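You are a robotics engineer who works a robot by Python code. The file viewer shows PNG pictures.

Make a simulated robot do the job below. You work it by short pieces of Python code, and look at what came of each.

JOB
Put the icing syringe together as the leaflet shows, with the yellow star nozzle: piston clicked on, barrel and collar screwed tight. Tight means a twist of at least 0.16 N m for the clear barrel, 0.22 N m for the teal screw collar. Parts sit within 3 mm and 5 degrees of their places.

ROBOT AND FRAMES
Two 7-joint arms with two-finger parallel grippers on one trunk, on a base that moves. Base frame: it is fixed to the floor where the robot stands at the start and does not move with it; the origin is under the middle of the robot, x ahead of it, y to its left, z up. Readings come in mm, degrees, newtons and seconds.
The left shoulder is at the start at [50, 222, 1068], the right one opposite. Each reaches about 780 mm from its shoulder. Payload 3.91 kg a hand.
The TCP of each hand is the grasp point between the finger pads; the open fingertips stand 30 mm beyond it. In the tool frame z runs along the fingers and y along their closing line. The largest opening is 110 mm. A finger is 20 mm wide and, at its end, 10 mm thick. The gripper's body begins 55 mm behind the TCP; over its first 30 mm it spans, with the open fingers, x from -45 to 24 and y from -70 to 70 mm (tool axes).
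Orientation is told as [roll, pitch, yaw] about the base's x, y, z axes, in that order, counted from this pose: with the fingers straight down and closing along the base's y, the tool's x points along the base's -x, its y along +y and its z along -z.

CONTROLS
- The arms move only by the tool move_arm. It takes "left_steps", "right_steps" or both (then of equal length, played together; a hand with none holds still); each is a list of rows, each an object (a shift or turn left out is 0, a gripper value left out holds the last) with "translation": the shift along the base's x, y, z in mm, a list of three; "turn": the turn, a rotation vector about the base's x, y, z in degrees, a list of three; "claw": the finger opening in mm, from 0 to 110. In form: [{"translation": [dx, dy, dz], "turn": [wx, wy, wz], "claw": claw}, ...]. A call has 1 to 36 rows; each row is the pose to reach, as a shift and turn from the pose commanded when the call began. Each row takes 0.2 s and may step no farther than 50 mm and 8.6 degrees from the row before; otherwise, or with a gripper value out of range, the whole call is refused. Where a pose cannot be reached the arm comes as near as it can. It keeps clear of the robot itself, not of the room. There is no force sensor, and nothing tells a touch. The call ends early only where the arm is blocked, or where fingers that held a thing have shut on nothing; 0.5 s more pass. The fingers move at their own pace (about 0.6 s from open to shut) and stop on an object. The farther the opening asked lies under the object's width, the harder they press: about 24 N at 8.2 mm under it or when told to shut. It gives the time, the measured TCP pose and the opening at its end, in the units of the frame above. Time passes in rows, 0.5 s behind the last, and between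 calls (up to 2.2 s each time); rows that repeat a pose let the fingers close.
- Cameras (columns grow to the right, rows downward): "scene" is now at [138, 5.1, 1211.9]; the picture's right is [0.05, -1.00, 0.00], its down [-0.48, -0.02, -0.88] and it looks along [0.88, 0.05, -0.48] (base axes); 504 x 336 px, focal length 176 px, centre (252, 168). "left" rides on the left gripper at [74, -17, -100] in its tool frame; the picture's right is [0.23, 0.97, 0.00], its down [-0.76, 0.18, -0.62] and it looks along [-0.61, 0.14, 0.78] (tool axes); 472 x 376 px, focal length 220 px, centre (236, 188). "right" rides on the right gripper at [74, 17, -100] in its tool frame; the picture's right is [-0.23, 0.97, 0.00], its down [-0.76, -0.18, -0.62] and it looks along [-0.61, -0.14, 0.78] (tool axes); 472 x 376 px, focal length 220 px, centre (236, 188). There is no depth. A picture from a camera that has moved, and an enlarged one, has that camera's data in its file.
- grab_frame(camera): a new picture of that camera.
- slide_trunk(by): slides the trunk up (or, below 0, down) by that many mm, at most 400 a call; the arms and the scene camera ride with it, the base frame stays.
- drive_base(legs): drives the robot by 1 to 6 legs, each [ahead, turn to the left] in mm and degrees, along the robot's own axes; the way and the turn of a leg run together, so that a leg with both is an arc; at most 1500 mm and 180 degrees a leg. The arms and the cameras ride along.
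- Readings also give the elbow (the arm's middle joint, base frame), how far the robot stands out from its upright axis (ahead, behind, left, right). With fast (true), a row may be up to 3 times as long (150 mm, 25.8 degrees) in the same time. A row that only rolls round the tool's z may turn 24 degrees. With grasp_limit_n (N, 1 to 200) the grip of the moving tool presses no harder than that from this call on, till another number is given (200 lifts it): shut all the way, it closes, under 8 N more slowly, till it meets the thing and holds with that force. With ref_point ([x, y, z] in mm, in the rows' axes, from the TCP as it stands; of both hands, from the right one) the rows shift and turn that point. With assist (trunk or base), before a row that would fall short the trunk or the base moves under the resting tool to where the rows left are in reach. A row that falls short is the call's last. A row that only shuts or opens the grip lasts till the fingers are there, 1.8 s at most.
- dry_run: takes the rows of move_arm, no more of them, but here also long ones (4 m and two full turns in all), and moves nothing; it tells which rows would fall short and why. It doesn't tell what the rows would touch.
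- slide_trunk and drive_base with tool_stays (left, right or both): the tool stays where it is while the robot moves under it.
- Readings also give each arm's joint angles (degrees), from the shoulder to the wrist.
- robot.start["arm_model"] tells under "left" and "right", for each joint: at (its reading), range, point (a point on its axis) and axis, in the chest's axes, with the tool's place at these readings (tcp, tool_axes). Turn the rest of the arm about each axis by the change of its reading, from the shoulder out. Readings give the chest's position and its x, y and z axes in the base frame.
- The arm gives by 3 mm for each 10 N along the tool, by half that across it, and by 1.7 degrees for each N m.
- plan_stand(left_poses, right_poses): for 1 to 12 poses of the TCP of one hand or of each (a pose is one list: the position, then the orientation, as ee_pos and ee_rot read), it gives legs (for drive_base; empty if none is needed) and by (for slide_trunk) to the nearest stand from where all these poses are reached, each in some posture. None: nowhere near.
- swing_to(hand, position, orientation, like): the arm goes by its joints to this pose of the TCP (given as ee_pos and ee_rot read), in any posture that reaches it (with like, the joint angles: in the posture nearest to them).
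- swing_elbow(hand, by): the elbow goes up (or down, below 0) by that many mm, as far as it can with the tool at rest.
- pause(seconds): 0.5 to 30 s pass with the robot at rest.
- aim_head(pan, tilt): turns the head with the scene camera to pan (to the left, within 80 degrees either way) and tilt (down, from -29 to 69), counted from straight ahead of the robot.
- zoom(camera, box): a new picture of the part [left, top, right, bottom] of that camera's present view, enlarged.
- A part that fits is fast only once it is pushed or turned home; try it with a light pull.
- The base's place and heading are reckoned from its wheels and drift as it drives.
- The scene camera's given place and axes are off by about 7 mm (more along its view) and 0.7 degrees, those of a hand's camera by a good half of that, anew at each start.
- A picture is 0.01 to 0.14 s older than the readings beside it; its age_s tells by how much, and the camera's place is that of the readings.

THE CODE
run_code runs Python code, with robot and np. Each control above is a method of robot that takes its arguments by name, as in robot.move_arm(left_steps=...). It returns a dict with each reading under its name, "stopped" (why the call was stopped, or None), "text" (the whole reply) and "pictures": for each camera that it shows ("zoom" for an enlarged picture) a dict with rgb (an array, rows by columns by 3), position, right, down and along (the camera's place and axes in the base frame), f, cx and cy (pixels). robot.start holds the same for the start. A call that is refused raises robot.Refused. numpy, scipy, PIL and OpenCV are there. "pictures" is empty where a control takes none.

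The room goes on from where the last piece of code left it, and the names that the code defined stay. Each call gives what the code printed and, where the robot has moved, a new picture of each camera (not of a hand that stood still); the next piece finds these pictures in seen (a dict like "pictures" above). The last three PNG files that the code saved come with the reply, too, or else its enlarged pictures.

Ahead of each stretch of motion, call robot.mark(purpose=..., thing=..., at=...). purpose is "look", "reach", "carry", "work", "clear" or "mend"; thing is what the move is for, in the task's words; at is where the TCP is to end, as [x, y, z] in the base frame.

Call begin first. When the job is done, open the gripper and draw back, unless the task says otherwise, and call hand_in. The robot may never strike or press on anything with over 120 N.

Request:
begin()

```text
The code runs in /workdir/runs/start0.
time_s: 0.0
left_ee_pos: [319.0, 122.0, 1098.9]
left_ee_rot: [0.0, 0.1, 0.0]
left_grip_width: 110.2
left_joint angles: [115.1, 36.8, -73.1, 111.6, 122.4, -110.3, 83.9]
left_elbow: [273.6, 385.0, 1182.7]
right_ee_pos: [367.8, -166.4, 1093.3]
right_ee_rot: [0.0, 0.0, 0.1]
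right_grip_width: 110.1
right_joint angles: [109.5, 41.4, -71.5, 105.2, -65.5, 115.2, -108.2]
right_elbow: [271.0, -408.0, 1154.6]
trunk travel left (down, up): [-310.0, 172.0]
robot x, y, heading: [-0.2, 2.5, -0.0]
stands out: [413.0, 293.0, 450.0, 472.0]
chest position: [-0.0, 0.5, 1068.1]
chest axes: [[1.0, 0.0, 0.0], [0.0, 1.0, 0.0], [0.0, 0.0, 1.0]]
head pan, tilt: [3.0, 28.4]
at 0 s; pictures: scene, right, left
```

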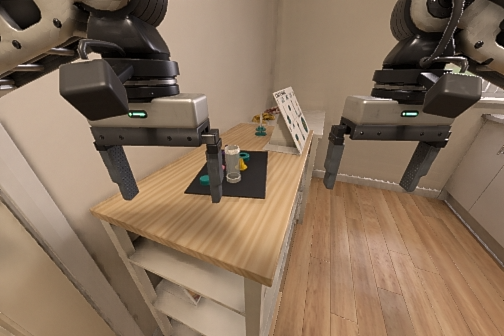

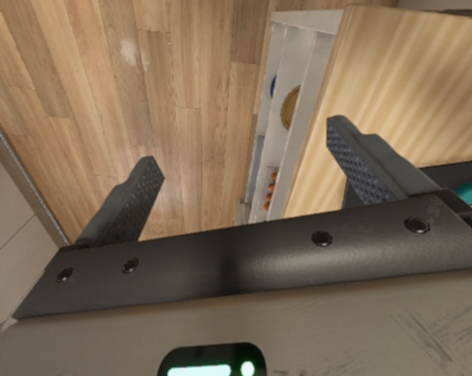

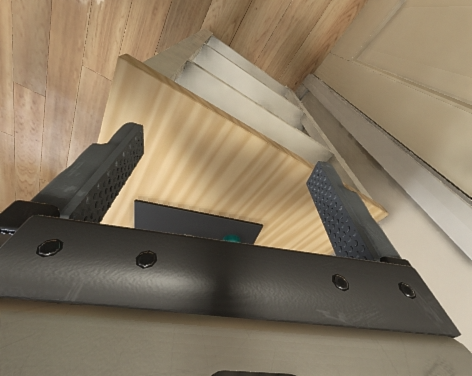

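```python
from PIL import Image
import cv2, json
def save(p,name,scale=1):
    im=Image.fromarray(p['rgb'])
    if scale!=1: im=im.resize((int(im.width*scale),int(im.height*scale)),Image.LANCZOS)
    im.save(name)
def info(p): 
    return {k:(np.round(v,4).tolist() if k!='rgb' else v.shape) for k,v in p.items()}
r=robot.zoom(camera='scene',box=[180,130,280,205]); z1=r['pictures']['zoom']; print(info(z1)); save(z1,'z1.png',2)
r=robot.zoom(camera='scene',box=[250,80,330,160]); z2=r['pictures']['zoom']; print(info(z2)); save(z2,'z2.png',2)
print(r['text'])
print(robot.start['arm_model'])
print(robot.start.keys())
```

```text
{'position': [138.0, 5.1, 1211.9], 'right': [0.0523, -0.9986, 0.0], 'down': [-0.4756, -0.0249, -0.8793], 'along': [0.8781, 0.0459, -0.4763], 'f': 790.9, 'cx': 350.6, 'cy': 170.2, 'age_s': 0.041, 'rgb': (336, 504, 3)}
{'position': [138.0, 5.1, 1211.9], 'right': [0.0523, -0.9986, 0.0], 'down': [-0.4756, -0.0249, -0.8793], 'along': [0.8781, 0.0459, -0.4763], 'f': 741.5, 'cx': 92.4, 'cy': 369.6, 'age_s': 0.041, 'rgb': (336, 504, 3)}
4.20 times; it has an f, cx and cy of its own
{'left': {'at': [115.12, 36.79, -73.06, 111.61, 122.41, -110.26, 83.87], 'range': [[-66.0, 170.0], [-23.0, 147.0], [-147.0, 147.0], [2.0, 144.0], [-164.0, 164.0], [-115.0, 115.0], [-172.0, 172.0]], 'point': [[50.0, 157.8, 0.0], [50.0, 222.2, 0.0], [114.7, 275.7, 30.4], [273.7, 385.2, 111.3], [299.3, 304.7, 153.3], [318.9, 122.0, 221.1], [318.9, 122.0, 166.1]], 'axis': [[0.0, -1.0, 0.0], [-0.4245, 0.0, 0.9054], [-0.7251, -0.5989, -0.34], [0.5641, -0.2334, -0.792], [-0.1002, 0.9328, -0.3462], [-0.9943, -0.1068, 0.0], [0.0, 0.0, 1.0]], 'slides': [False, False, False, False, False, False, False], 'tcp': [318.9, 122.0, 31.1], 'tool_axes': [[-1.0, 0.0, 0.0], [0.0, 1.0, 0.0], [0.0, 0.0, -1.0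]]}, 'right': {'at': [109.49, 41.36, -71.47, 105.19, -65.53, 115.16, -108.17], 'range': [[-66.0, 170.0], [-23.0, 147.0], [-147.0, 147.0], [2.0, 144.0], [-164.0, 164.0], [-115.0, 115.0], [-172.0, 172.0]], 'point': [[50.0, -157.8, 0.0], [50.0, -222.2, 0.0], [113.2, -281.2, 22.4], [270.3, -404.7, 84.7], [312.5, -334.4, 131.4], [367.8, -166.0, 214.7], [367.8, -166.0, 159.7]], 'axis': [[0.0, -1.0, 0.0], [0.3336, 0.0, -0.9427], [0.7075, -0.6608, 0.2504], [-0.5143, -0.2385, 0.8238], [0.2823, 0.8599, 0.4252], [-0.9501, 0.3119, 0.0], [0.0, 0.0, -1.0]], 'slides': [False, False, False, False, False, False, False], 'tcp': [367.8, -166.0, 24.7], 'tool_axes': [[-1.0, 0.0001, 0.0], [0.0001, 1.0, 0.0], [0.0, 0.0, -1.0]]}}
dict_keys(['stopped', 'text', 'time_s', 'left_ee_pos', 'left_ee_rot', 'left_grip_width', 'left_joint angles', 'left_elbow', 'right_ee_pos', 'right_ee_rot', 'right_grip_width', 'right_joint angles', 'right_elbow', 'trunk travel left (down, up)', 'robot x, y, heading', 'stands out', 'chest position', 'chest axes', 'head pan, tilt', 'pictures', 'arm_model'])
at 0 s; pictures: z1.png, z2.png
```

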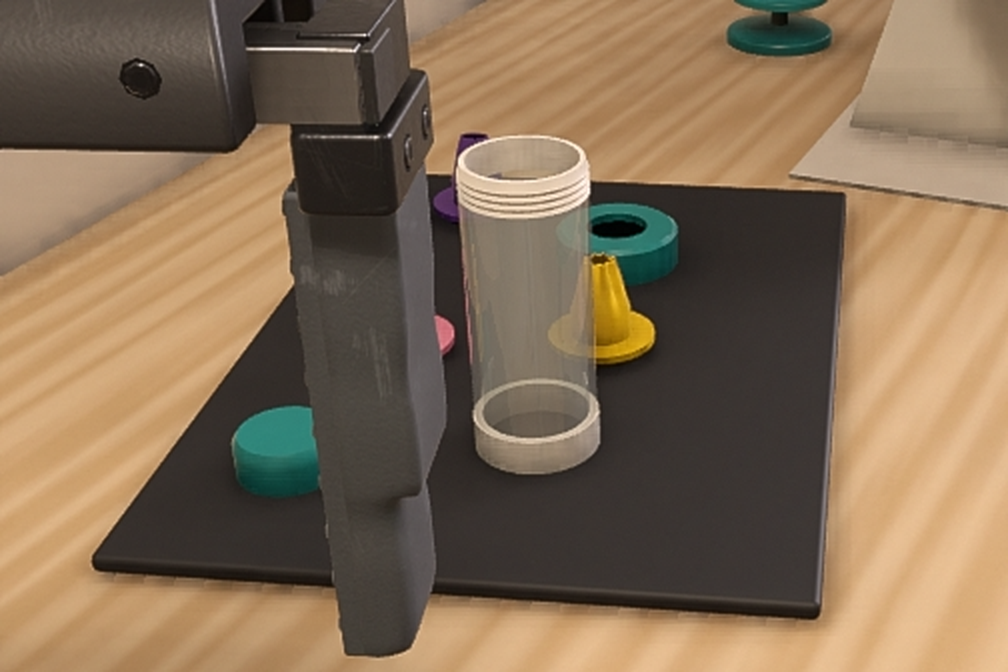

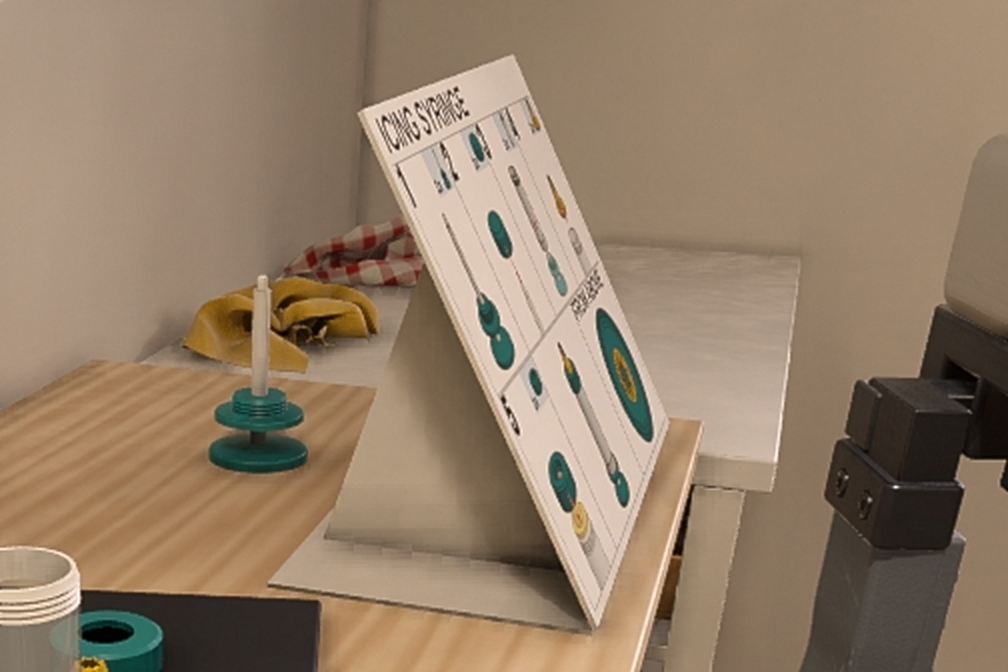

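```python
r=robot.zoom(camera='scene',box=[262,85,318,125]); za=r['pictures']['zoom']; print(info(za)); 
r=robot.zoom(camera='scene',box=[266,116,322,156]); zb=r['pictures']['zoom']; print(info(zb)); 
def ray(p,u,v):
    d=np.array(p['along'])+(u-p['cx'])/p['f']*np.array(p['right'])+(v-p['cy'])/p['f']*np.array(p['down'])
    return np.array(p['position'],float), d/np.linalg.norm(d)
def proj(p,X):
    X=np.array(X,float)-np.array(p['position'])
    z=X@np.array(p['along'])
    return np.stack([p['cx']+p['f']*(X@np.array(p['right']))/z, p['cy']+p['f']*(X@np.array(p['down']))/z],-1)
def onz(p,u,v,z):
    o,d=ray(p,u,v); return o+d*(z-o[2])/d[2]
cs=[(361/2,110/2),(514/2,55/2),(668/2,440/2),(594/2,626/2)]
outs=[]
W,H=1400,1000
acc=np.zeros((H,W,3)); 
for z in (z2,za,zb):
    src=np.float32([proj(z,ray(z2,*c)[0]+1000*ray(z2,*c)[1]) for c in cs])
    M=cv2.getPerspectiveTransform(src,np.float32([[0,0],[W,0],[W,H],[0,H]]))
    o=cv2.warpPerspective(z['rgb'],M,(W,H),flags=cv2.INTER_CUBIC)
    m=cv2.warpPerspective(np.ones(z['rgb'].shape[:2],np.uint8),M,(W,H),flags=cv2.INTER_NEAREST)
    m=cv2.erode(m,np.ones((15,15)))
    acc[m>0]=o[m>0]
Image.fromarray(acc.astype(np.uint8)).save('leaf.png')
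save(robot.start['pictures']['scene'],'sc.png',2.5)
```

```text
{'position': [138.0, 5.1, 1211.9], 'right': [0.0523, -0.9986, 0.0], 'down': [-0.4756, -0.0249, -0.8793], 'along': [0.8781, 0.0459, -0.4763], 'f': 1483.0, 'cx': -67.2, 'cy': 697.2, 'age_s': 0.041, 'rgb': (336, 504, 3)}
{'position': [138.0, 5.1, 1211.9], 'right': [0.0523, -0.9986, 0.0], 'down': [-0.4756, -0.0249, -0.8793], 'along': [0.8781, 0.0459, -0.4763], 'f': 1483.0, 'cx': -100.8, 'cy': 436.8, 'age_s': 0.041, 'rgb': (336, 504, 3)}
at 0 s; pictures: leaf.png, sc.png
```

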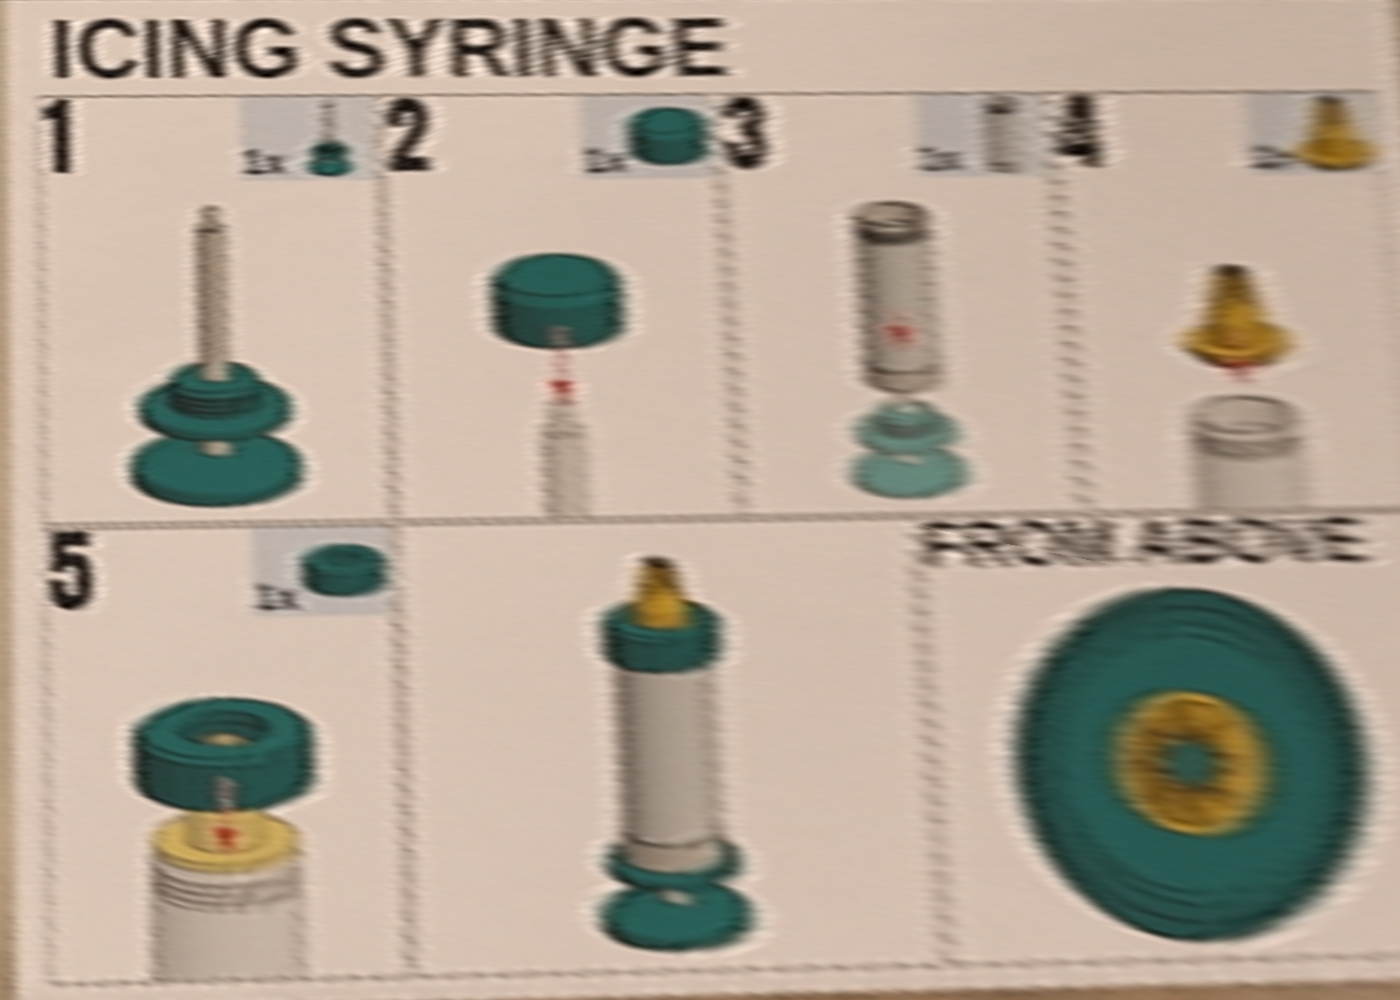

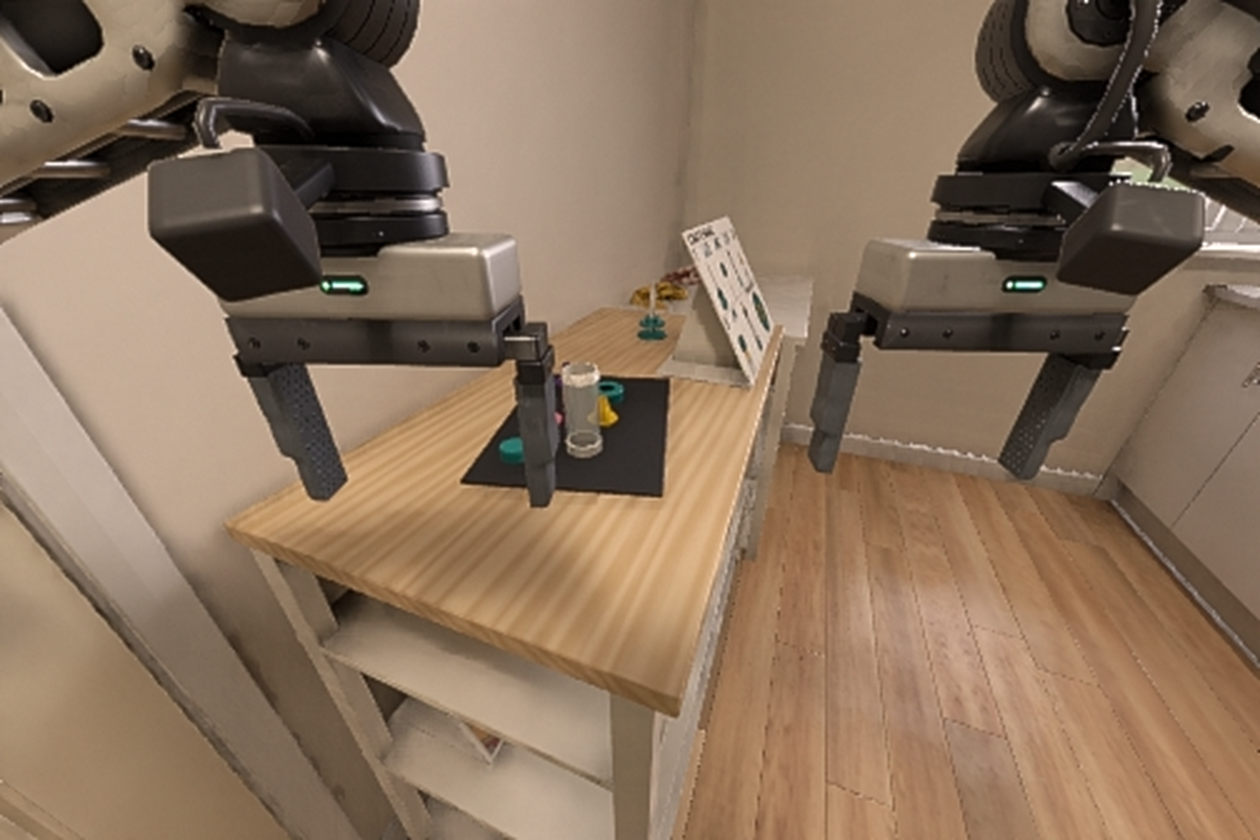

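```python
def tri(rs):
    A=np.zeros((3,3));b=np.zeros(3)
    for o,d in rs:
        P=np.eye(3)-np.outer(d,d);A+=P;b+=P@o
    X=np.linalg.solve(A,b)
    return X,[round(float(np.linalg.norm((np.eye(3)-np.outer(d,d))@(X-o))),1) for o,d in rs]
np.set_printoptions(precision=1,suppress=True)
S=robot.start['pictures']
for a,b in [((272,280),(119,56)),((90.4,209.2),(388,213)),((462/2.5,483/2.5),(264,224)),((662/2.5,493/2.5),(135,200))]:
    print(tri([ray(S['scene'],*a),ray(S['left'],*b)]))
print(tri([ray(S['scene'],272,280),ray(S['left'],119,56),ray(S['right'],354,5)]))
save(S['left'],'l.png',2);save(S['right'],'r.png',2)
```

```text
(array([314.8, -20.7, 899.7]), [1.2, 1.2])
(array([486.5, 473.6, 881.3]), [4.1, 4.1])
(array([592.5, 248.9, 865.1]), [0.8, 0.8])
(array([540.1, -11.4, 903.8]), [2.8, 2.8])
(array([316.8, -23.7, 891.9]), [3.3, 1.3, 2.8])
at 0 s; pictures: l.png, r.png
```

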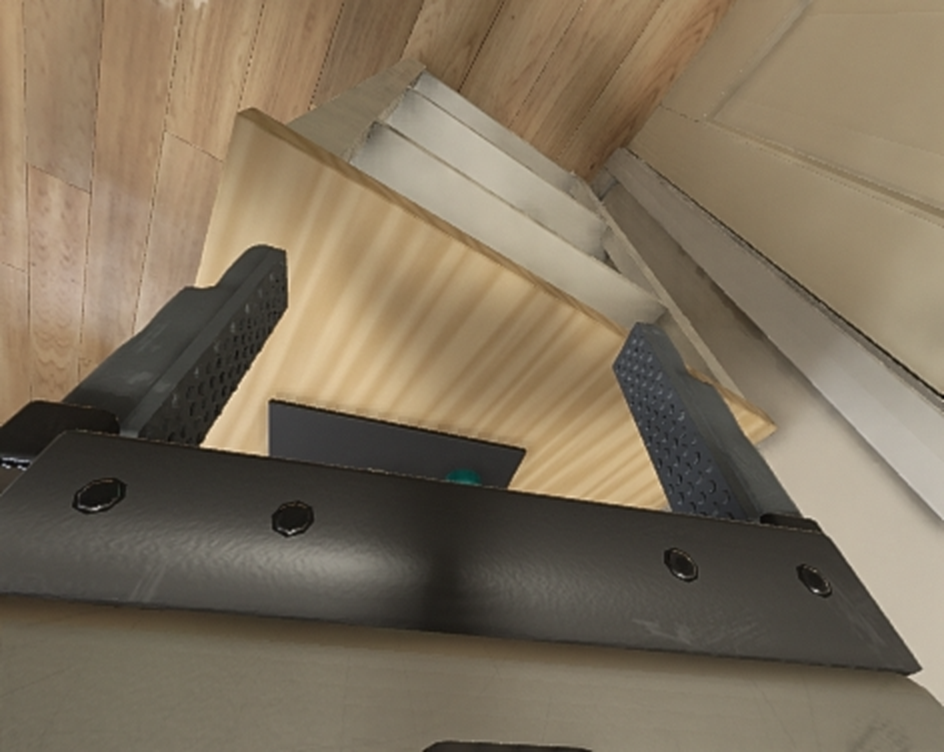

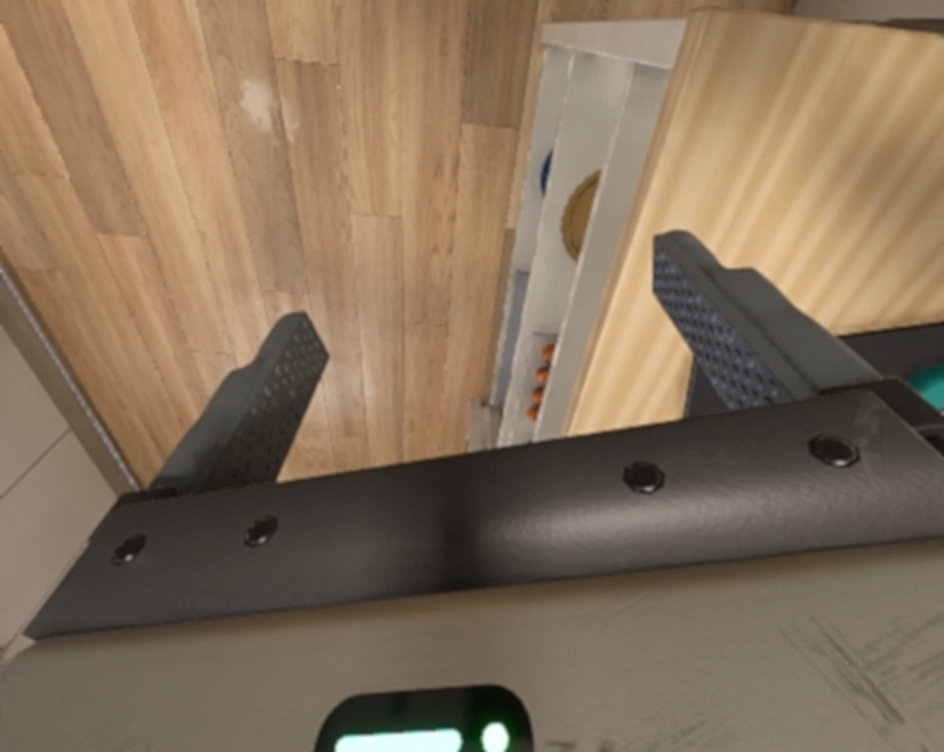

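```python
ZT=890
sc=S['scene']
for n,c in dict(nr=(680,700),nl=(226,523),fr=(783,327),fl=(603,308),).items(): print(n,onz(sc,c[0]/2.5,c[1]/2.5,ZT))
for n,c in dict(m1=(94,560),m2=(820,607),m3=(845,193),barrel=(537,442),yellow=(602,337),collar=(618,258),piston=(290,468),purple=(475,205),pink=(405,337),plunger=(779,40)).items(): print(n,onz(z1,c[0]/2,c[1]/2,ZT))
for n,c in dict(pl=(258,458),l1=(270,584),l2=(594,630),fr=(702,422),fl=(92,361)).items(): print(n,onz(z2,c[0]/2,c[1]/2,ZT))
for n,c in dict(w1=(785,443),w2=(1105,500),c2=(1259,650),c1=(1120,505)).items(): print(n,onz(sc,c[0]/2.5,c[1]/2.5,0))
```

```text
nr [319.2 -20.7 890. ]
nl [477.7 455.9 890. ]
fr [1240.4 -321.4  890. ]
fl [1404.2  149.2  890. ]
m1 [564.1 234.1 890. ]
m2 [551.3 -12.1 890. ]
m3 [894.8 -29.6 890. ]
barrel [646.8  94.5 890. ]
yellow [732.3  78.8 890. ]
collar [811.1  79.7 890. ]
piston [624.  183.6 890. ]
purple [869.5 158.3 890. ]
pink [727.9 163.2 890. ]
plunger [1148.5    6.7  890. ]
pl [1147.5    6.5  890. ]
l1 [917.8  -2.3 890. ]
l2 [ 863.5 -173.1  890. ]
fr [1252.7 -326.6  890. ]
fl [1410.1  151.6  890. ]
w1 [2161.2 -705.6    0. ]
w2 [ 1754.9 -1965.3    -0. ]
c2 [ 1051.8 -1798.      0. ]
c1 [ 1723.2 -1999.1     0. ]
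at 0 s; pictures: none, as the robot has not moved
```

```python
O=np.array([319,-21,0.]);a=np.radians(-18.1)
U=np.array([np.cos(a),np.sin(a),0]);V=np.array([-np.sin(a),np.cos(a),0]);Z=np.array([0,0,1.])
def tc(X): X=np.array(X)-O; return np.array([X@U,X@V,X[2]])
def onplane(p,u,v,n,c):
    o,d=ray(p,u,v); return o+d*(c-o@n)/(d@n)
bl=onz(z2,594/2,628/2,ZT);br=onz(z2,668/2,442/2,ZT)
print(tc(bl),tc(br),tc(onplane(z2,361/2,110/2,U,bl@U)),tc(onplane(z2,514/2,55/2,U,br@U)))
pl=onz(z2,258/2,458/2,ZT); print(tc(pl),tc(onplane(z2,263/2,277/2,U,pl@U)),tc(onplane(z2,260/2,415/2,U,pl@U)))
robot.mark(purpose='look',thing='floor in front of the table',at=[367.8,-166.4,1093.3])
r=robot.aim_head(pan=-50,tilt=58); print(r['text'])
save(robot.grab_frame(camera='scene')['pictures']['scene'],'sc.png',2.5)
```

```text
[567.4  24.9 890. ] [921.2  18.8 890. ] [ 567.4  166.4 1138.5] [ 921.2  156.3 1141.5]
[779.  283.5 890. ] [ 779.   283.1 1013.5] [779.  282.8 920.7]
time_s: 1.6
left_ee_pos: [319.0, 122.0, 1098.9]
left_ee_rot: [0.0, 0.1, 0.0]
left_grip_width: 110.2
left_joint angles: [115.1, 36.8, -73.1, 111.6, 122.4, -110.3, 83.9]
left_elbow: [273.6, 385.0, 1182.7]
right_ee_pos: [367.8, -166.4, 1093.3]
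right_ee_rot: [0.0, 0.0, 0.1]
right_grip_width: 110.1
right_joint angles: [109.5, 41.4, -71.5, 105.2, -65.5, 115.2, -108.2]
right_elbow: [271.0, -408.0, 1154.6]
trunk travel left (down, up): [-310.0, 172.0]
robot x, y, heading: [-0.2, 2.5, -0.0]
stands out: [413.0, 293.0, 450.0, 472.0]
chest position: [-0.0, 0.5, 1068.2]
chest axes: [[1.0, 0.0, 0.0], [0.0, 1.0, 0.0], [0.0, 0.0, 1.0]]
head pan, tilt: [-50.0, 57.9]
at 2 s; pictures: scene, sc.png
```

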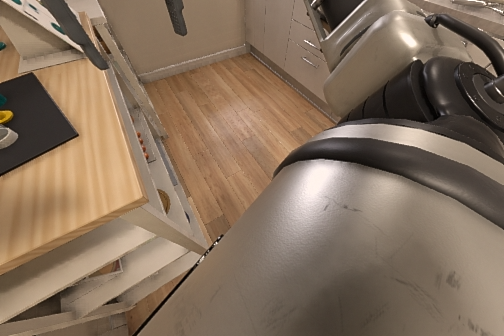

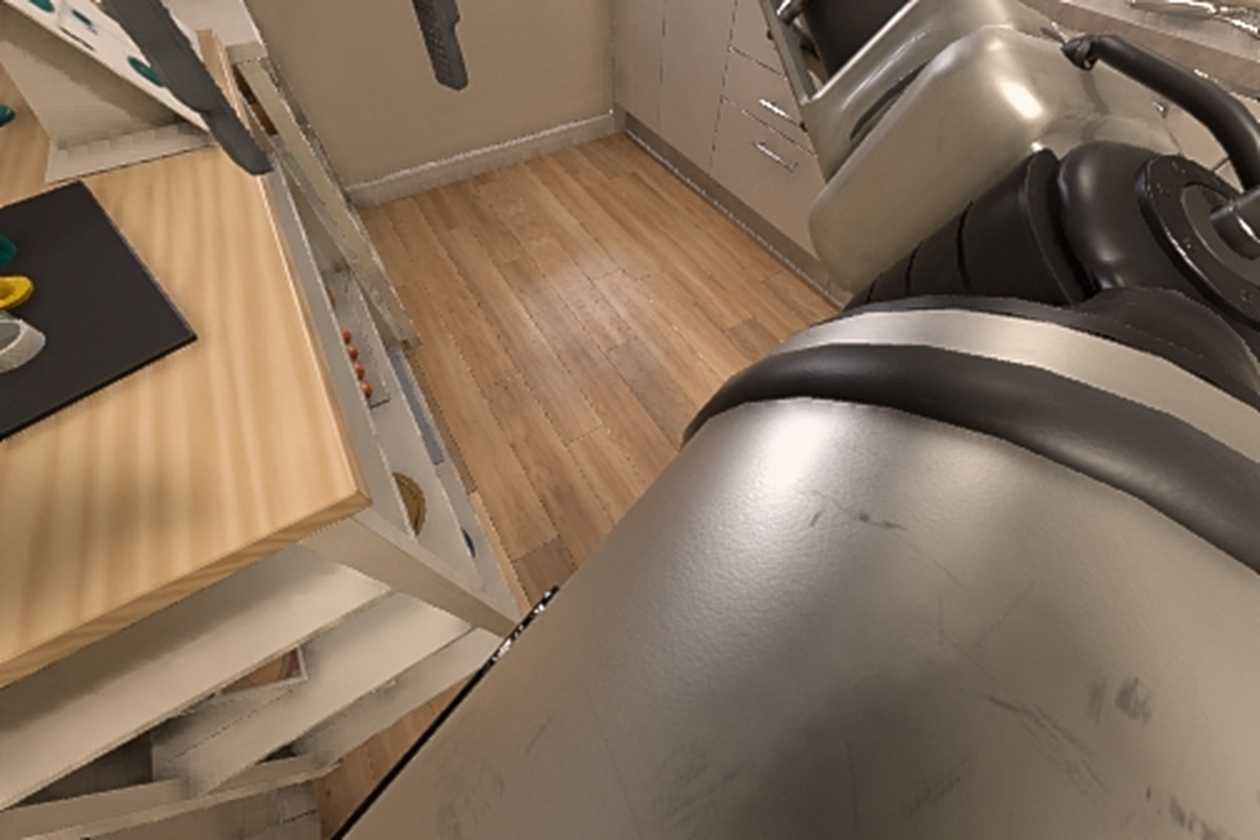

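```python
for c in [(0,0),(120,0),(236,0),(330,0),(205,30),(300,92)]: print('L',c,onz(S['left'],*c,0),onz(S['left'],*c,250))
for c in [(0,0),(120,0),(236,0),(272,18),(430,5)]: print('R',c,onz(S['right'],*c,0),onz(S['right'],*c,250))
r=robot.aim_head(pan=0,tilt=69)
p=robot.grab_frame(camera='scene')['pictures']['scene'];print(info(p))
save(p,'sc.png',2.5)
```

```text
L (0, 0) [ 428.  -859.4    0. ] [ 389.9 -658.7  250. ]
L (120, 0) [ 314.6 -374.4    0. ] [ 300.2 -274.8  250. ]
L (236, 0) [204.9  94.7   0. ] [213.3  96.5 250. ]
L (330, 0) [116.  474.8   0. ] [143.  397.5 250. ]
L (205, 30) [334.8 -16.3   0. ] [316.2   8.7 250. ]
L (300, 92) [482.3 500.2   0. ] [432.9 417.6 250. ]
R (0, 0) [   33.  -1087.8     0. ] [  87.6 -890.7  250. ]
R (120, 0) [ 145.2 -605.4    0. ] [ 176.2 -509.5  250. ]
R (236, 0) [ 253.5 -139.3    0. ] [ 261.8 -141.1  250. ]
R (272, 18) [345.7  -2.1   0. ] [334.7 -32.7 250. ]
R (430, 5) [452.1 645.1   0. ] [418.8 478.7 250. ]
{'position': [98.8, 0.1, 1154.2], 'right': [0.0015, -1.0, 0.0], 'down': [-0.9319, -0.0014, -0.3626], 'along': [0.3626, 0.0005, -0.9319], 'f': 176.5, 'cx': 252.0, 'cy': 168.0, 'age_s': 0.038, 'rgb': (336, 504, 3)}
at 3 s; pictures: scene, sc.png
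```

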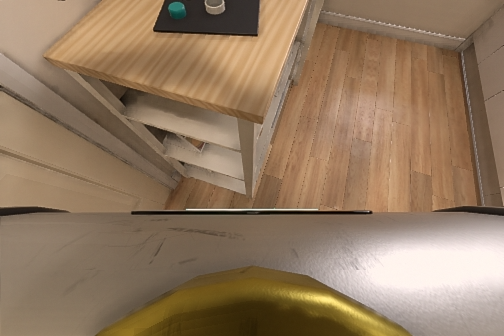

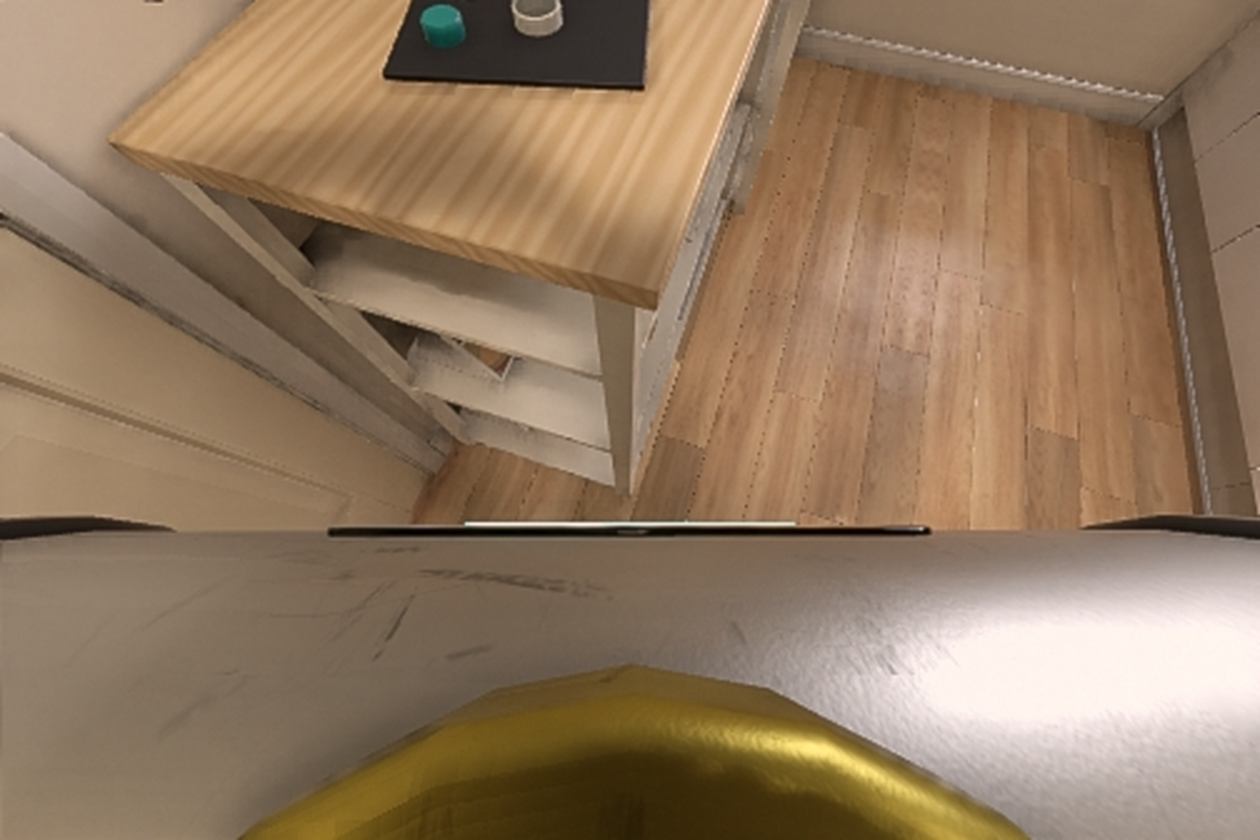

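```python
from scipy.spatial.transform import Rotation as Rot
from scipy.optimize import least_squares
p69=p
AM=robot.start['arm_model']
R0=np.diag([-1.,1,-1])
def rod(a,t):
    K=np.array([[0,-a[2],a[1]],[a[2],0,-a[0]],[-a[1],a[0],0]]);return np.eye(3)+np.sin(t)*K+(1-np.cos(t))*K@K
def fk(h,q,full=False):
    m=AM[h];R=np.eye(3);t=np.zeros(3);pts=[]
    for i in range(7):
        a=np.array(m['axis'][i]);a=a/np.linalg.norm(a);pt=np.array(m['point'][i])
        pts.append(R@pt+t)
        Ri=rod(a,np.radians(q[i]-m['at'][i]));ti=pt-Ri@pt
        t=R@ti+t;R=R@Ri
    P=R@np.array(m['tcp'])+t;RR=R@np.array(m['tool_axes']).T
    return (P,RR,pts) if full else (P,RR)
def ik(h,P,R,q0=None,w=0.002,margin=3):
    m=AM[h];rg=np.array(m['range']);q0=np.array(m['at'] if q0 is None else q0,float)
    q0=np.clip(q0,rg[:,0]+margin+.1,rg[:,1]-margin-.1)
    def f(q):
        p,r=fk(h,q);return np.r_[p-P,np.degrees(Rot.from_matrix(r@R.T).as_rotvec())*3,w*(q-q0)]
    s=least_squares(f,q0,bounds=(rg[:,0]+margin,rg[:,1]-margin),max_nfev=80)
    return s.x,np.linalg.norm(s.fun[:6])
def ori(yaw,tilt=0):
    # fingers lean 'tilt' deg from straight down toward heading yaw; camera on the back/upper side
    return rod(Z,np.radians(yaw))@rod([0,1,0],np.radians(-tilt))@R0
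print(ori(0,90))
print(tri([ray(p69,656/2.5,292/2.5),ray(sc,272,280),ray(S['left'],119,56),ray(S['right'],352,5)]))
print(tri([ray(p69,110/2.5,141/2.5),ray(sc,90.4,209.2),ray(S['left'],388,213)]))
print(tri([ray(p69,645/2.5,86/2.5),ray(z1,410,303.5),ray(S['left'],135,201)]))
print(tri([ray(p69,384/2.5,76/2.5),ray(z1,47,280),ray(S['left'],263,225)]))
print(tc(onz(p69,630/2.5,497/2.5,0)),tc(onz(p69,1200/2.5,510/2.5,0)),tc(onz(p69,1150/2.5,130/2.5,0)))
```

```text
[[-0.  0.  1.]
 [ 0.  1.  0.]
 [-1.  0. -0.]]
(array([316.9, -23.1, 882.1]), [8.6, 6.2, 5.9, 1.8])
(array([509.9, 508.4, 853.3]), [2.5, 6.0, 4.4])
(array([566.8, -16.5, 875.4]), [8.3, 4.2, 8.6])
(array([601.4, 254.4, 858.3]), [4.4, 2.9, 3.4])
[ 4.5 24.   0. ] [  434.9 -1394.9     0. ] [ 1937.8 -1405.1     0. ]
at 3 s; pictures: none, as the robot has not moved
```

```python
def evalstand(u0,v0,hd,zc,W=(430,85),verbose=True):
    Rb=rod(Z,np.radians(hd));c=np.array([u0,v0,zc])
    out=[]
    sh=Rb@np.array([50,222,0])+c
    def t(h,n,P,yaw,tilt):
        if yaw is None: yaw=np.degrees(np.arctan2(P[1]-sh[1],P[0]-sh[0]))
        q,e=ik(h,Rb.T@(np.array(P)-c),Rb.T@ori(yaw,tilt))
        el=Rb@fk(h,q,True)[2][3]+c
        print(' ',h,n,round(e,1),q,'elbow',el)
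    print(u0,v0,hd,zc,'W in robot',Rb.T@(np.array([*W,0])-c))
    t('left','plunger',(790,288,1010),None,0)
    t('left','piston',(235,295,922),None,0)
    t('left','barrel',(285,215,1000),None,0)
    t('left','collar',(445,250,922),None,0)
    t('left','W low',(*W,1010),hd,0)
    t('left','W hi',(*W,1160),hd,0)
    for y in (90,115):
        t('right','hold',(*W,928),y,15)
evalstand(660,-330,60,1200)
evalstand(680,-320,68,1200)
evalstand(680,-320,68,1140)
evalstand(700,-330,55,1200)
```

```text
660 -330 60 1200 W in robot [  244.4   406.7 -1200. ]
  left plunger 0.0 [ 91.2  21.  -93.   48.3  92.6 -88.8  24.6] elbow [ 558.7  115.3 1205. ]
  left piston 0.0 [  81.1   83.  -100.7   52.1  101.4  -74.    26.3] elbow [ 266.    18.1 1187.7]
  left barrel 0.0 [ 94.4 102.1 -95.2  90.   89.1 -89.1  45.9] elbow [ 215.5  -65.2 1194.8]
  left collar 0.0 [  84.5   80.2 -100.2   91.5   88.6  -74.4   48. ] elbow [ 275.9   29.2 1189.8]
  left W low 0.0 [ 96.6 108.5 -95.3 133.5  89.2 -92.2  25.1] elbow [ 205.3  -96.  1189.5]
  left W hi 0.0 [  69.   103.4  -38.6  124.7  112.9 -112.    28. ] elbow [ 215.6  -70.4 1234.9]
  right hold 141.5 [  53.4  -20.   -90.    82.7 -141.6   60.2 -110.5] elbow [ 882.6 -147.8 1037.3]
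  right hold 131.0 [  54.4  -20.   -90.    81.4 -137.1   56.8 -135.4] elbow [ 884.  -145.3 1041.3]
680 -320 68 1200 W in robot [  281.9   383.5 -1200. ]
  left plunger 0.0 [ 91.2  10.  -93.5  40.5  93.2 -88.8  20.6] elbow [ 573.8   96.6 1205. ]
  left piston 0.0 [ 79.7  71.1 -96.4  44.9  99.2 -76.3  22.8] elbow [ 279.8   17.3 1177.2]
  left barrel 0.0 [ 93.3  91.3 -95.1  86.   90.1 -88.2  43.9] elbow [ 221.3  -66.5 1199. ]
  left collar 0.0 [ 80.3  70.3 -94.   87.2  87.3 -76.8  45.5] elbow [ 282.9   20.6 1178.7]
  left W low 0.0 [ 95.2  98.2 -94.8 130.3  89.7 -90.8  32.1] elbow [ 208.4 -100.1 1196.2]
  left W hi 0.0 [  28.3   96.     1.1  121.8  111.2 -111.6   34.5] elbow [ 219.3  -77.  1237.2]
  right hold 125.9 [  59.5  -20.   -90.    80.  -136.3   62.5 -103.9] elbow [ 881.   -93.8 1061.4]
  right hold 114.4 [  60.   -20.   -90.    78.7 -132.9   59.  -128.9] elbow [ 881.5  -92.7 1063.4]
680 -320 68 1140 W in robot [  281.9   383.5 -1140. ]
  left plunger 0.0 [ 97.5   9.  -94.1  38.3  96.9 -94.   19.4] elbow [ 578.3   92.9 1177.5]
  left piston 0.0 [ 89.1  73.7 -95.8  48.6  94.2 -84.9  24.7] elbow [ 271.4    9.6 1136.4]
  left barrel 0.0 [ 98.8  90.5 -89.3  85.2  89.1 -99.5  43.7] elbow [ 223.   -63.  1142.9]
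  left collar 0.0 [ 89.9  72.  -95.2  89.6  90.  -84.8  45.8] elbow [ 277.5   16.2 1138.1]
  left W low 0.0 [ 102.2   96.7  -87.9  128.9   98.  -102.    33. ] elbow [ 210.9  -92.4 1137.6]
  left W hi 32.0 [ 167.    77.1 -133.2  113.6  117.2 -112.    36.2] elbow [ 238.4  -53.8 1215.2]
  right hold 128.1 [  74.3  -20.   -90.    82.8 -122.    61.4  -99.7] elbow [ 891.4  -68.1 1066.3]
  right hold 116.3 [  74.1  -20.   -90.    81.6 -119.6   58.2 -125. ] elbow [ 891.3  -68.4 1065.2]
700 -330 55 1200 W in robot [  185.1   459.2 -1200. ]
  left plunger 0.0 [ 90.2  39.3 -90.4  66.7  90.3 -89.8  34. ] elbow [ 544.1  136.7 1200.8]
  left piston 0.0 [  80.2   88.5 -105.5   42.9  108.9  -73.    20.9] elbow [ 318.    29.7 1190.2]
  left barrel 0.0 [ 95.6 111.6 -94.8  85.   87.9 -90.2  43.3] elbow [ 262.   -72.8 1189.5]
  left collar 0.0 [  86.4   93.1 -103.1   92.8   89.4  -73.2   48.7] elbow [ 304.2   12.1 1195.3]
  left W low 0.0 [ 98.5 124.9 -94.7 132.4  88.  -95.    7.7] elbow [ 250.1 -139.6 1175.7]
  left W hi 0.0 [  80.1  119.3  -50.8  123.8  112.3 -112.    10.5] elbow [ 254.4 -113.3 1235.1]
  right hold 183.3 [  39.   -20.   -90.    85.3 -155.    55.2 -116.9] elbow [ 910.4 -206.8  987.8]
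  right hold 173.9 [  41.   -20.   -90.    84.2 -149.2   52.  -140.8] elbow [ 914.7 -200.6  994.2]
at 3 s; pictures: none, as the robot has not moved
```

```python
def w(u,v,z): return O+u*U+v*V+np.array([0,0,z])
robot.mark(purpose='reach',thing='plunger of the icing syringe',at=[1147,7,1010])
robot.aim_head(pan=25,tilt=48)
r=robot.slide_trunk(by=145)
r=robot.drive_base(legs=[[0,-96],[510,73],[490,25]]); print(r['text'])
```

```text
time_s: 17.6
left_ee_pos: [1014.6, -402.8, 1243.1]
left_ee_rot: [0.0, 0.0, -0.2]
left_grip_width: 110.2
left_joint angles: [115.2, 36.8, -73.1, 111.6, 122.5, -110.3, 83.8]
left_elbow: [970.9, -142.5, 1325.6]
right_ee_pos: [1061.6, -690.3, 1237.4]
right_ee_rot: [0.0, 0.1, -0.3]
right_grip_width: 110.1
right_joint angles: [109.5, 41.3, -71.4, 105.2, -65.5, 115.3, -108.1]
right_elbow: [963.5, -928.5, 1296.9]
trunk travel left (down, up): [-455.0, 28.0]
robot x, y, heading: [693.6, -519.7, -0.1]
stands out: [412.0, 293.0, 451.0, 472.0]
chest position: [694.5, -522.3, 1212.6]
chest axes: [[1.0, -0.0058, 0.0001], [0.0058, 1.0, 0.0], [-0.0001, 0.0, 1.0]]
head pan, tilt: [25.0, 48.1]
cut short: leg 2
at 18 s; pictures: scene, right, left
```

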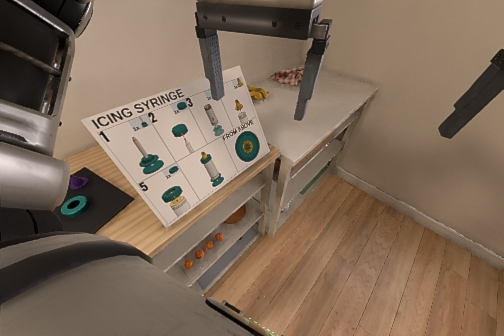

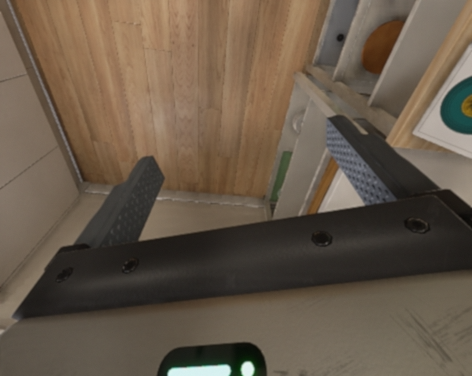

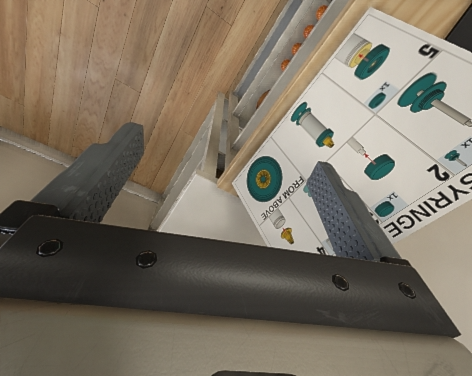

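```python
print(r['stopped'], tc([693.6,-519.7,0])); print({k:v for k,v in r.items() if k not in('text','pictures')}.keys())
st=r
s2=dict(seen)
q=robot.zoom(camera='scene',box=[75,60,285,232])['pictures']['zoom']; save(q,'a.png',2.5); zl=q
q=robot.zoom(camera='scene',box=[45,160,145,235])['pictures']['zoom']; save(q,'b.png',2); zm=q
q=robot.zoom(camera='left',box=[222,0,472,255])['pictures']['zoom']; save(q,'c.png',2.5); zn=q
```

```text
None [ 511.  -357.6    0. ]
dict_keys(['stopped', 'time_s', 'left_ee_pos', 'left_ee_rot', 'left_grip_width', 'left_joint angles', 'left_elbow', 'right_ee_pos', 'right_ee_rot', 'right_grip_width', 'right_joint angles', 'right_elbow', 'trunk travel left (down, up)', 'robot x, y, heading', 'stands out', 'chest position', 'chest axes', 'head pan, tilt', 'cut short'])
at 18 s; pictures: a.png, b.png, c.png
```

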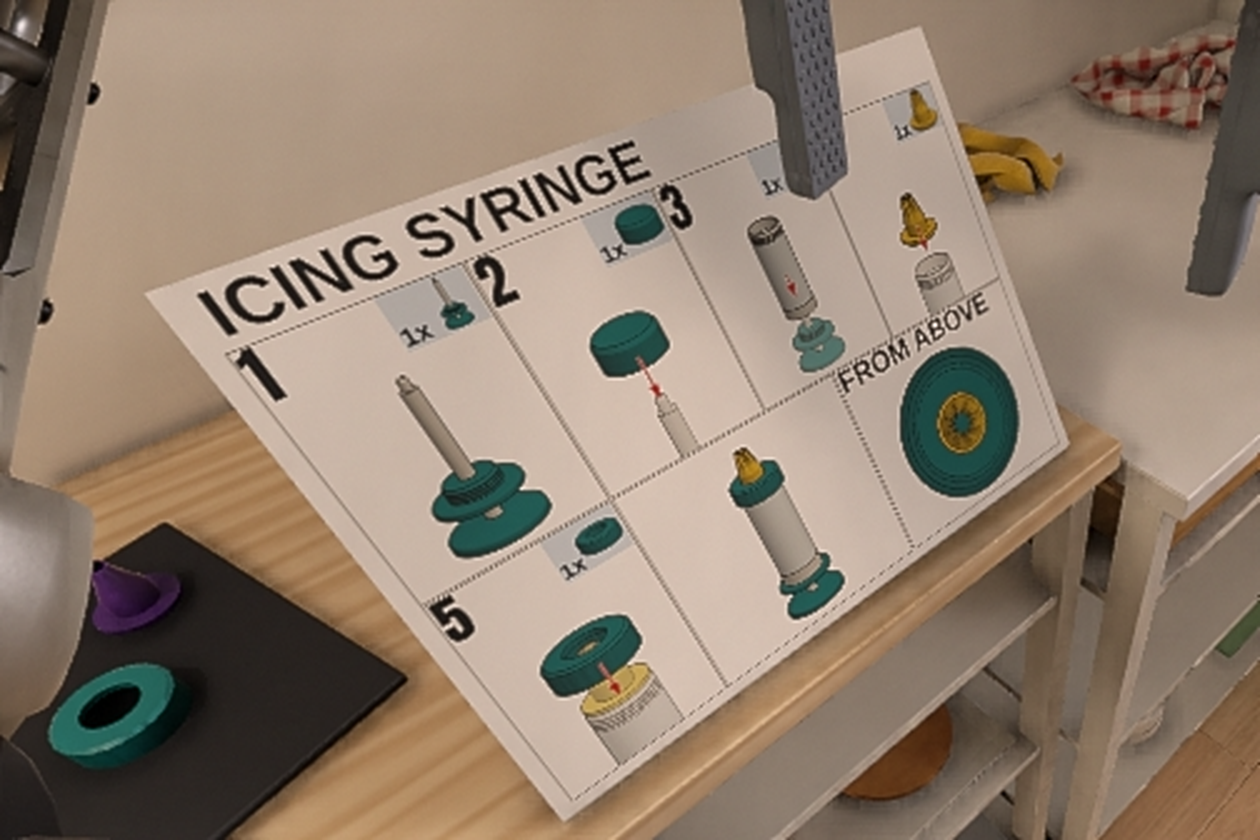

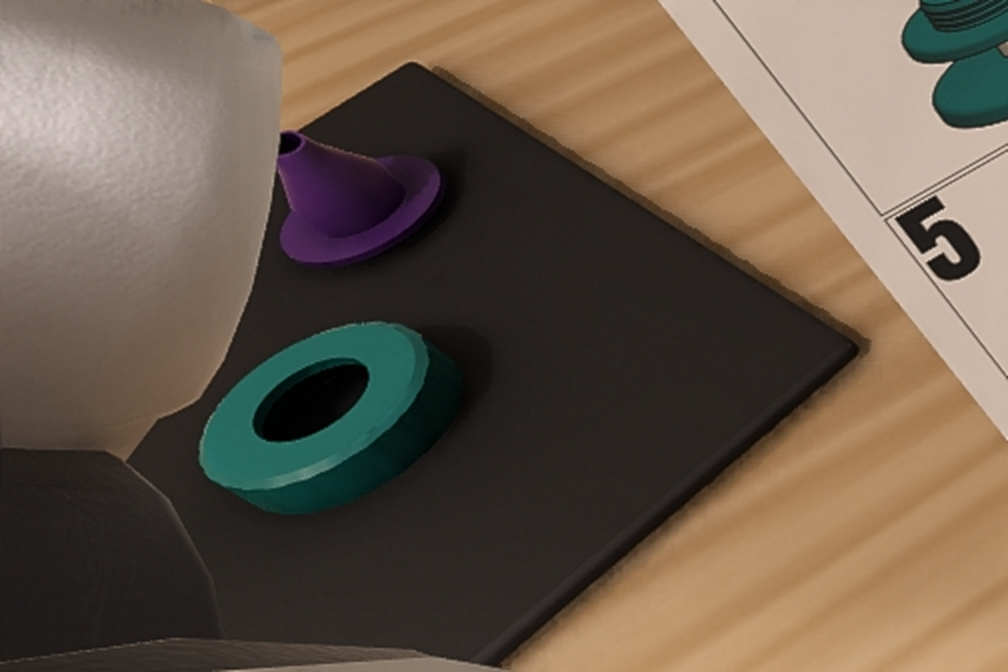

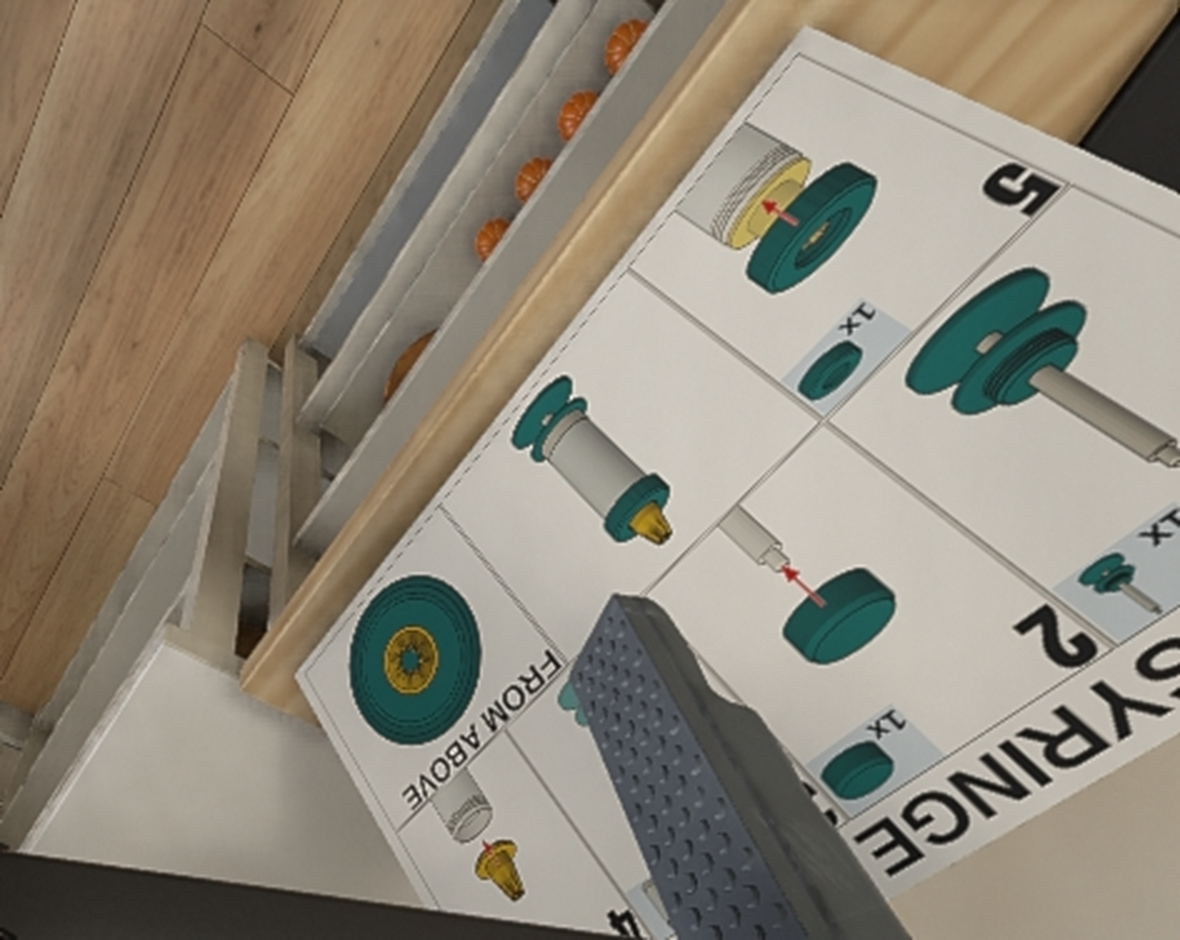

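```python
print(st['cut short'])
pts={
'BL':[ray(z2,594/2,626/2),ray(zl,563/2.5,822/2.5),ray(zn,805/2.5,26/2.5)],
'BR':[ray(z2,668/2,440/2),ray(zl,1070/2.5,444/2.5),ray(zn,296/2.5,675/2.5),ray(s2['right'],412,134)],
'TL':[ray(z2,362/2,109/2),ray(zl,146/2.5,294/2.5)],
'TR':[ray(z2,514/2,55/2),ray(zl,920/2.5,26/2.5)],
'm3':[ray(z1,845/2,193/2),ray(zm,860/2,347/2)],
'collar':[ray(z1,618/2,227/2),ray(zm,311/2,400/2)],
'purpletip':[ray(z1,475/2,136/2),ray(zm,284/2,143/2)],
'fr':[ray(z2,702/2,422/2),ray(zl,1121/2.5,440/2.5),ray(zn,240/2.5,690/2.5)],
}
for k,v in pts.items():
    X,e=tri(v);print(k,tc(X),e, *( (tc(tri(v[1:])[0]),tri(v[1:])[1]) if len(v)>2 else ()))
```

```text
leg 2
BL [597.2  12.5 871.9] [16.1, 5.8, 12.3] [601.  -11.2 899.9] [0.5, 0.5]
BR [1031.9    9.6  858.3] [14.5, 6.1, 15.5, 9.3] [1011.   -15.4  890.3] [4.7, 3.7, 3.0]
TL [ 605.4  173.8 1130.2] [5.5, 5.5]
TR [1051.3  175.4 1126.4] [7.5, 7.5]
m3 [583.5 174.1 868.8] [8.6, 8.6]
collar [459.1 255.1 890.5] [5.4, 5.4]
purpletip [488.  347.6 914.4] [5.0, 5.0]
fr [1074.4  -16.7  855.5] [20.7, 5.5, 16.7] [1046.7  -39.8  882.8] [5.3, 5.3]
at 18 s; pictures: none, as the robot has not moved
```

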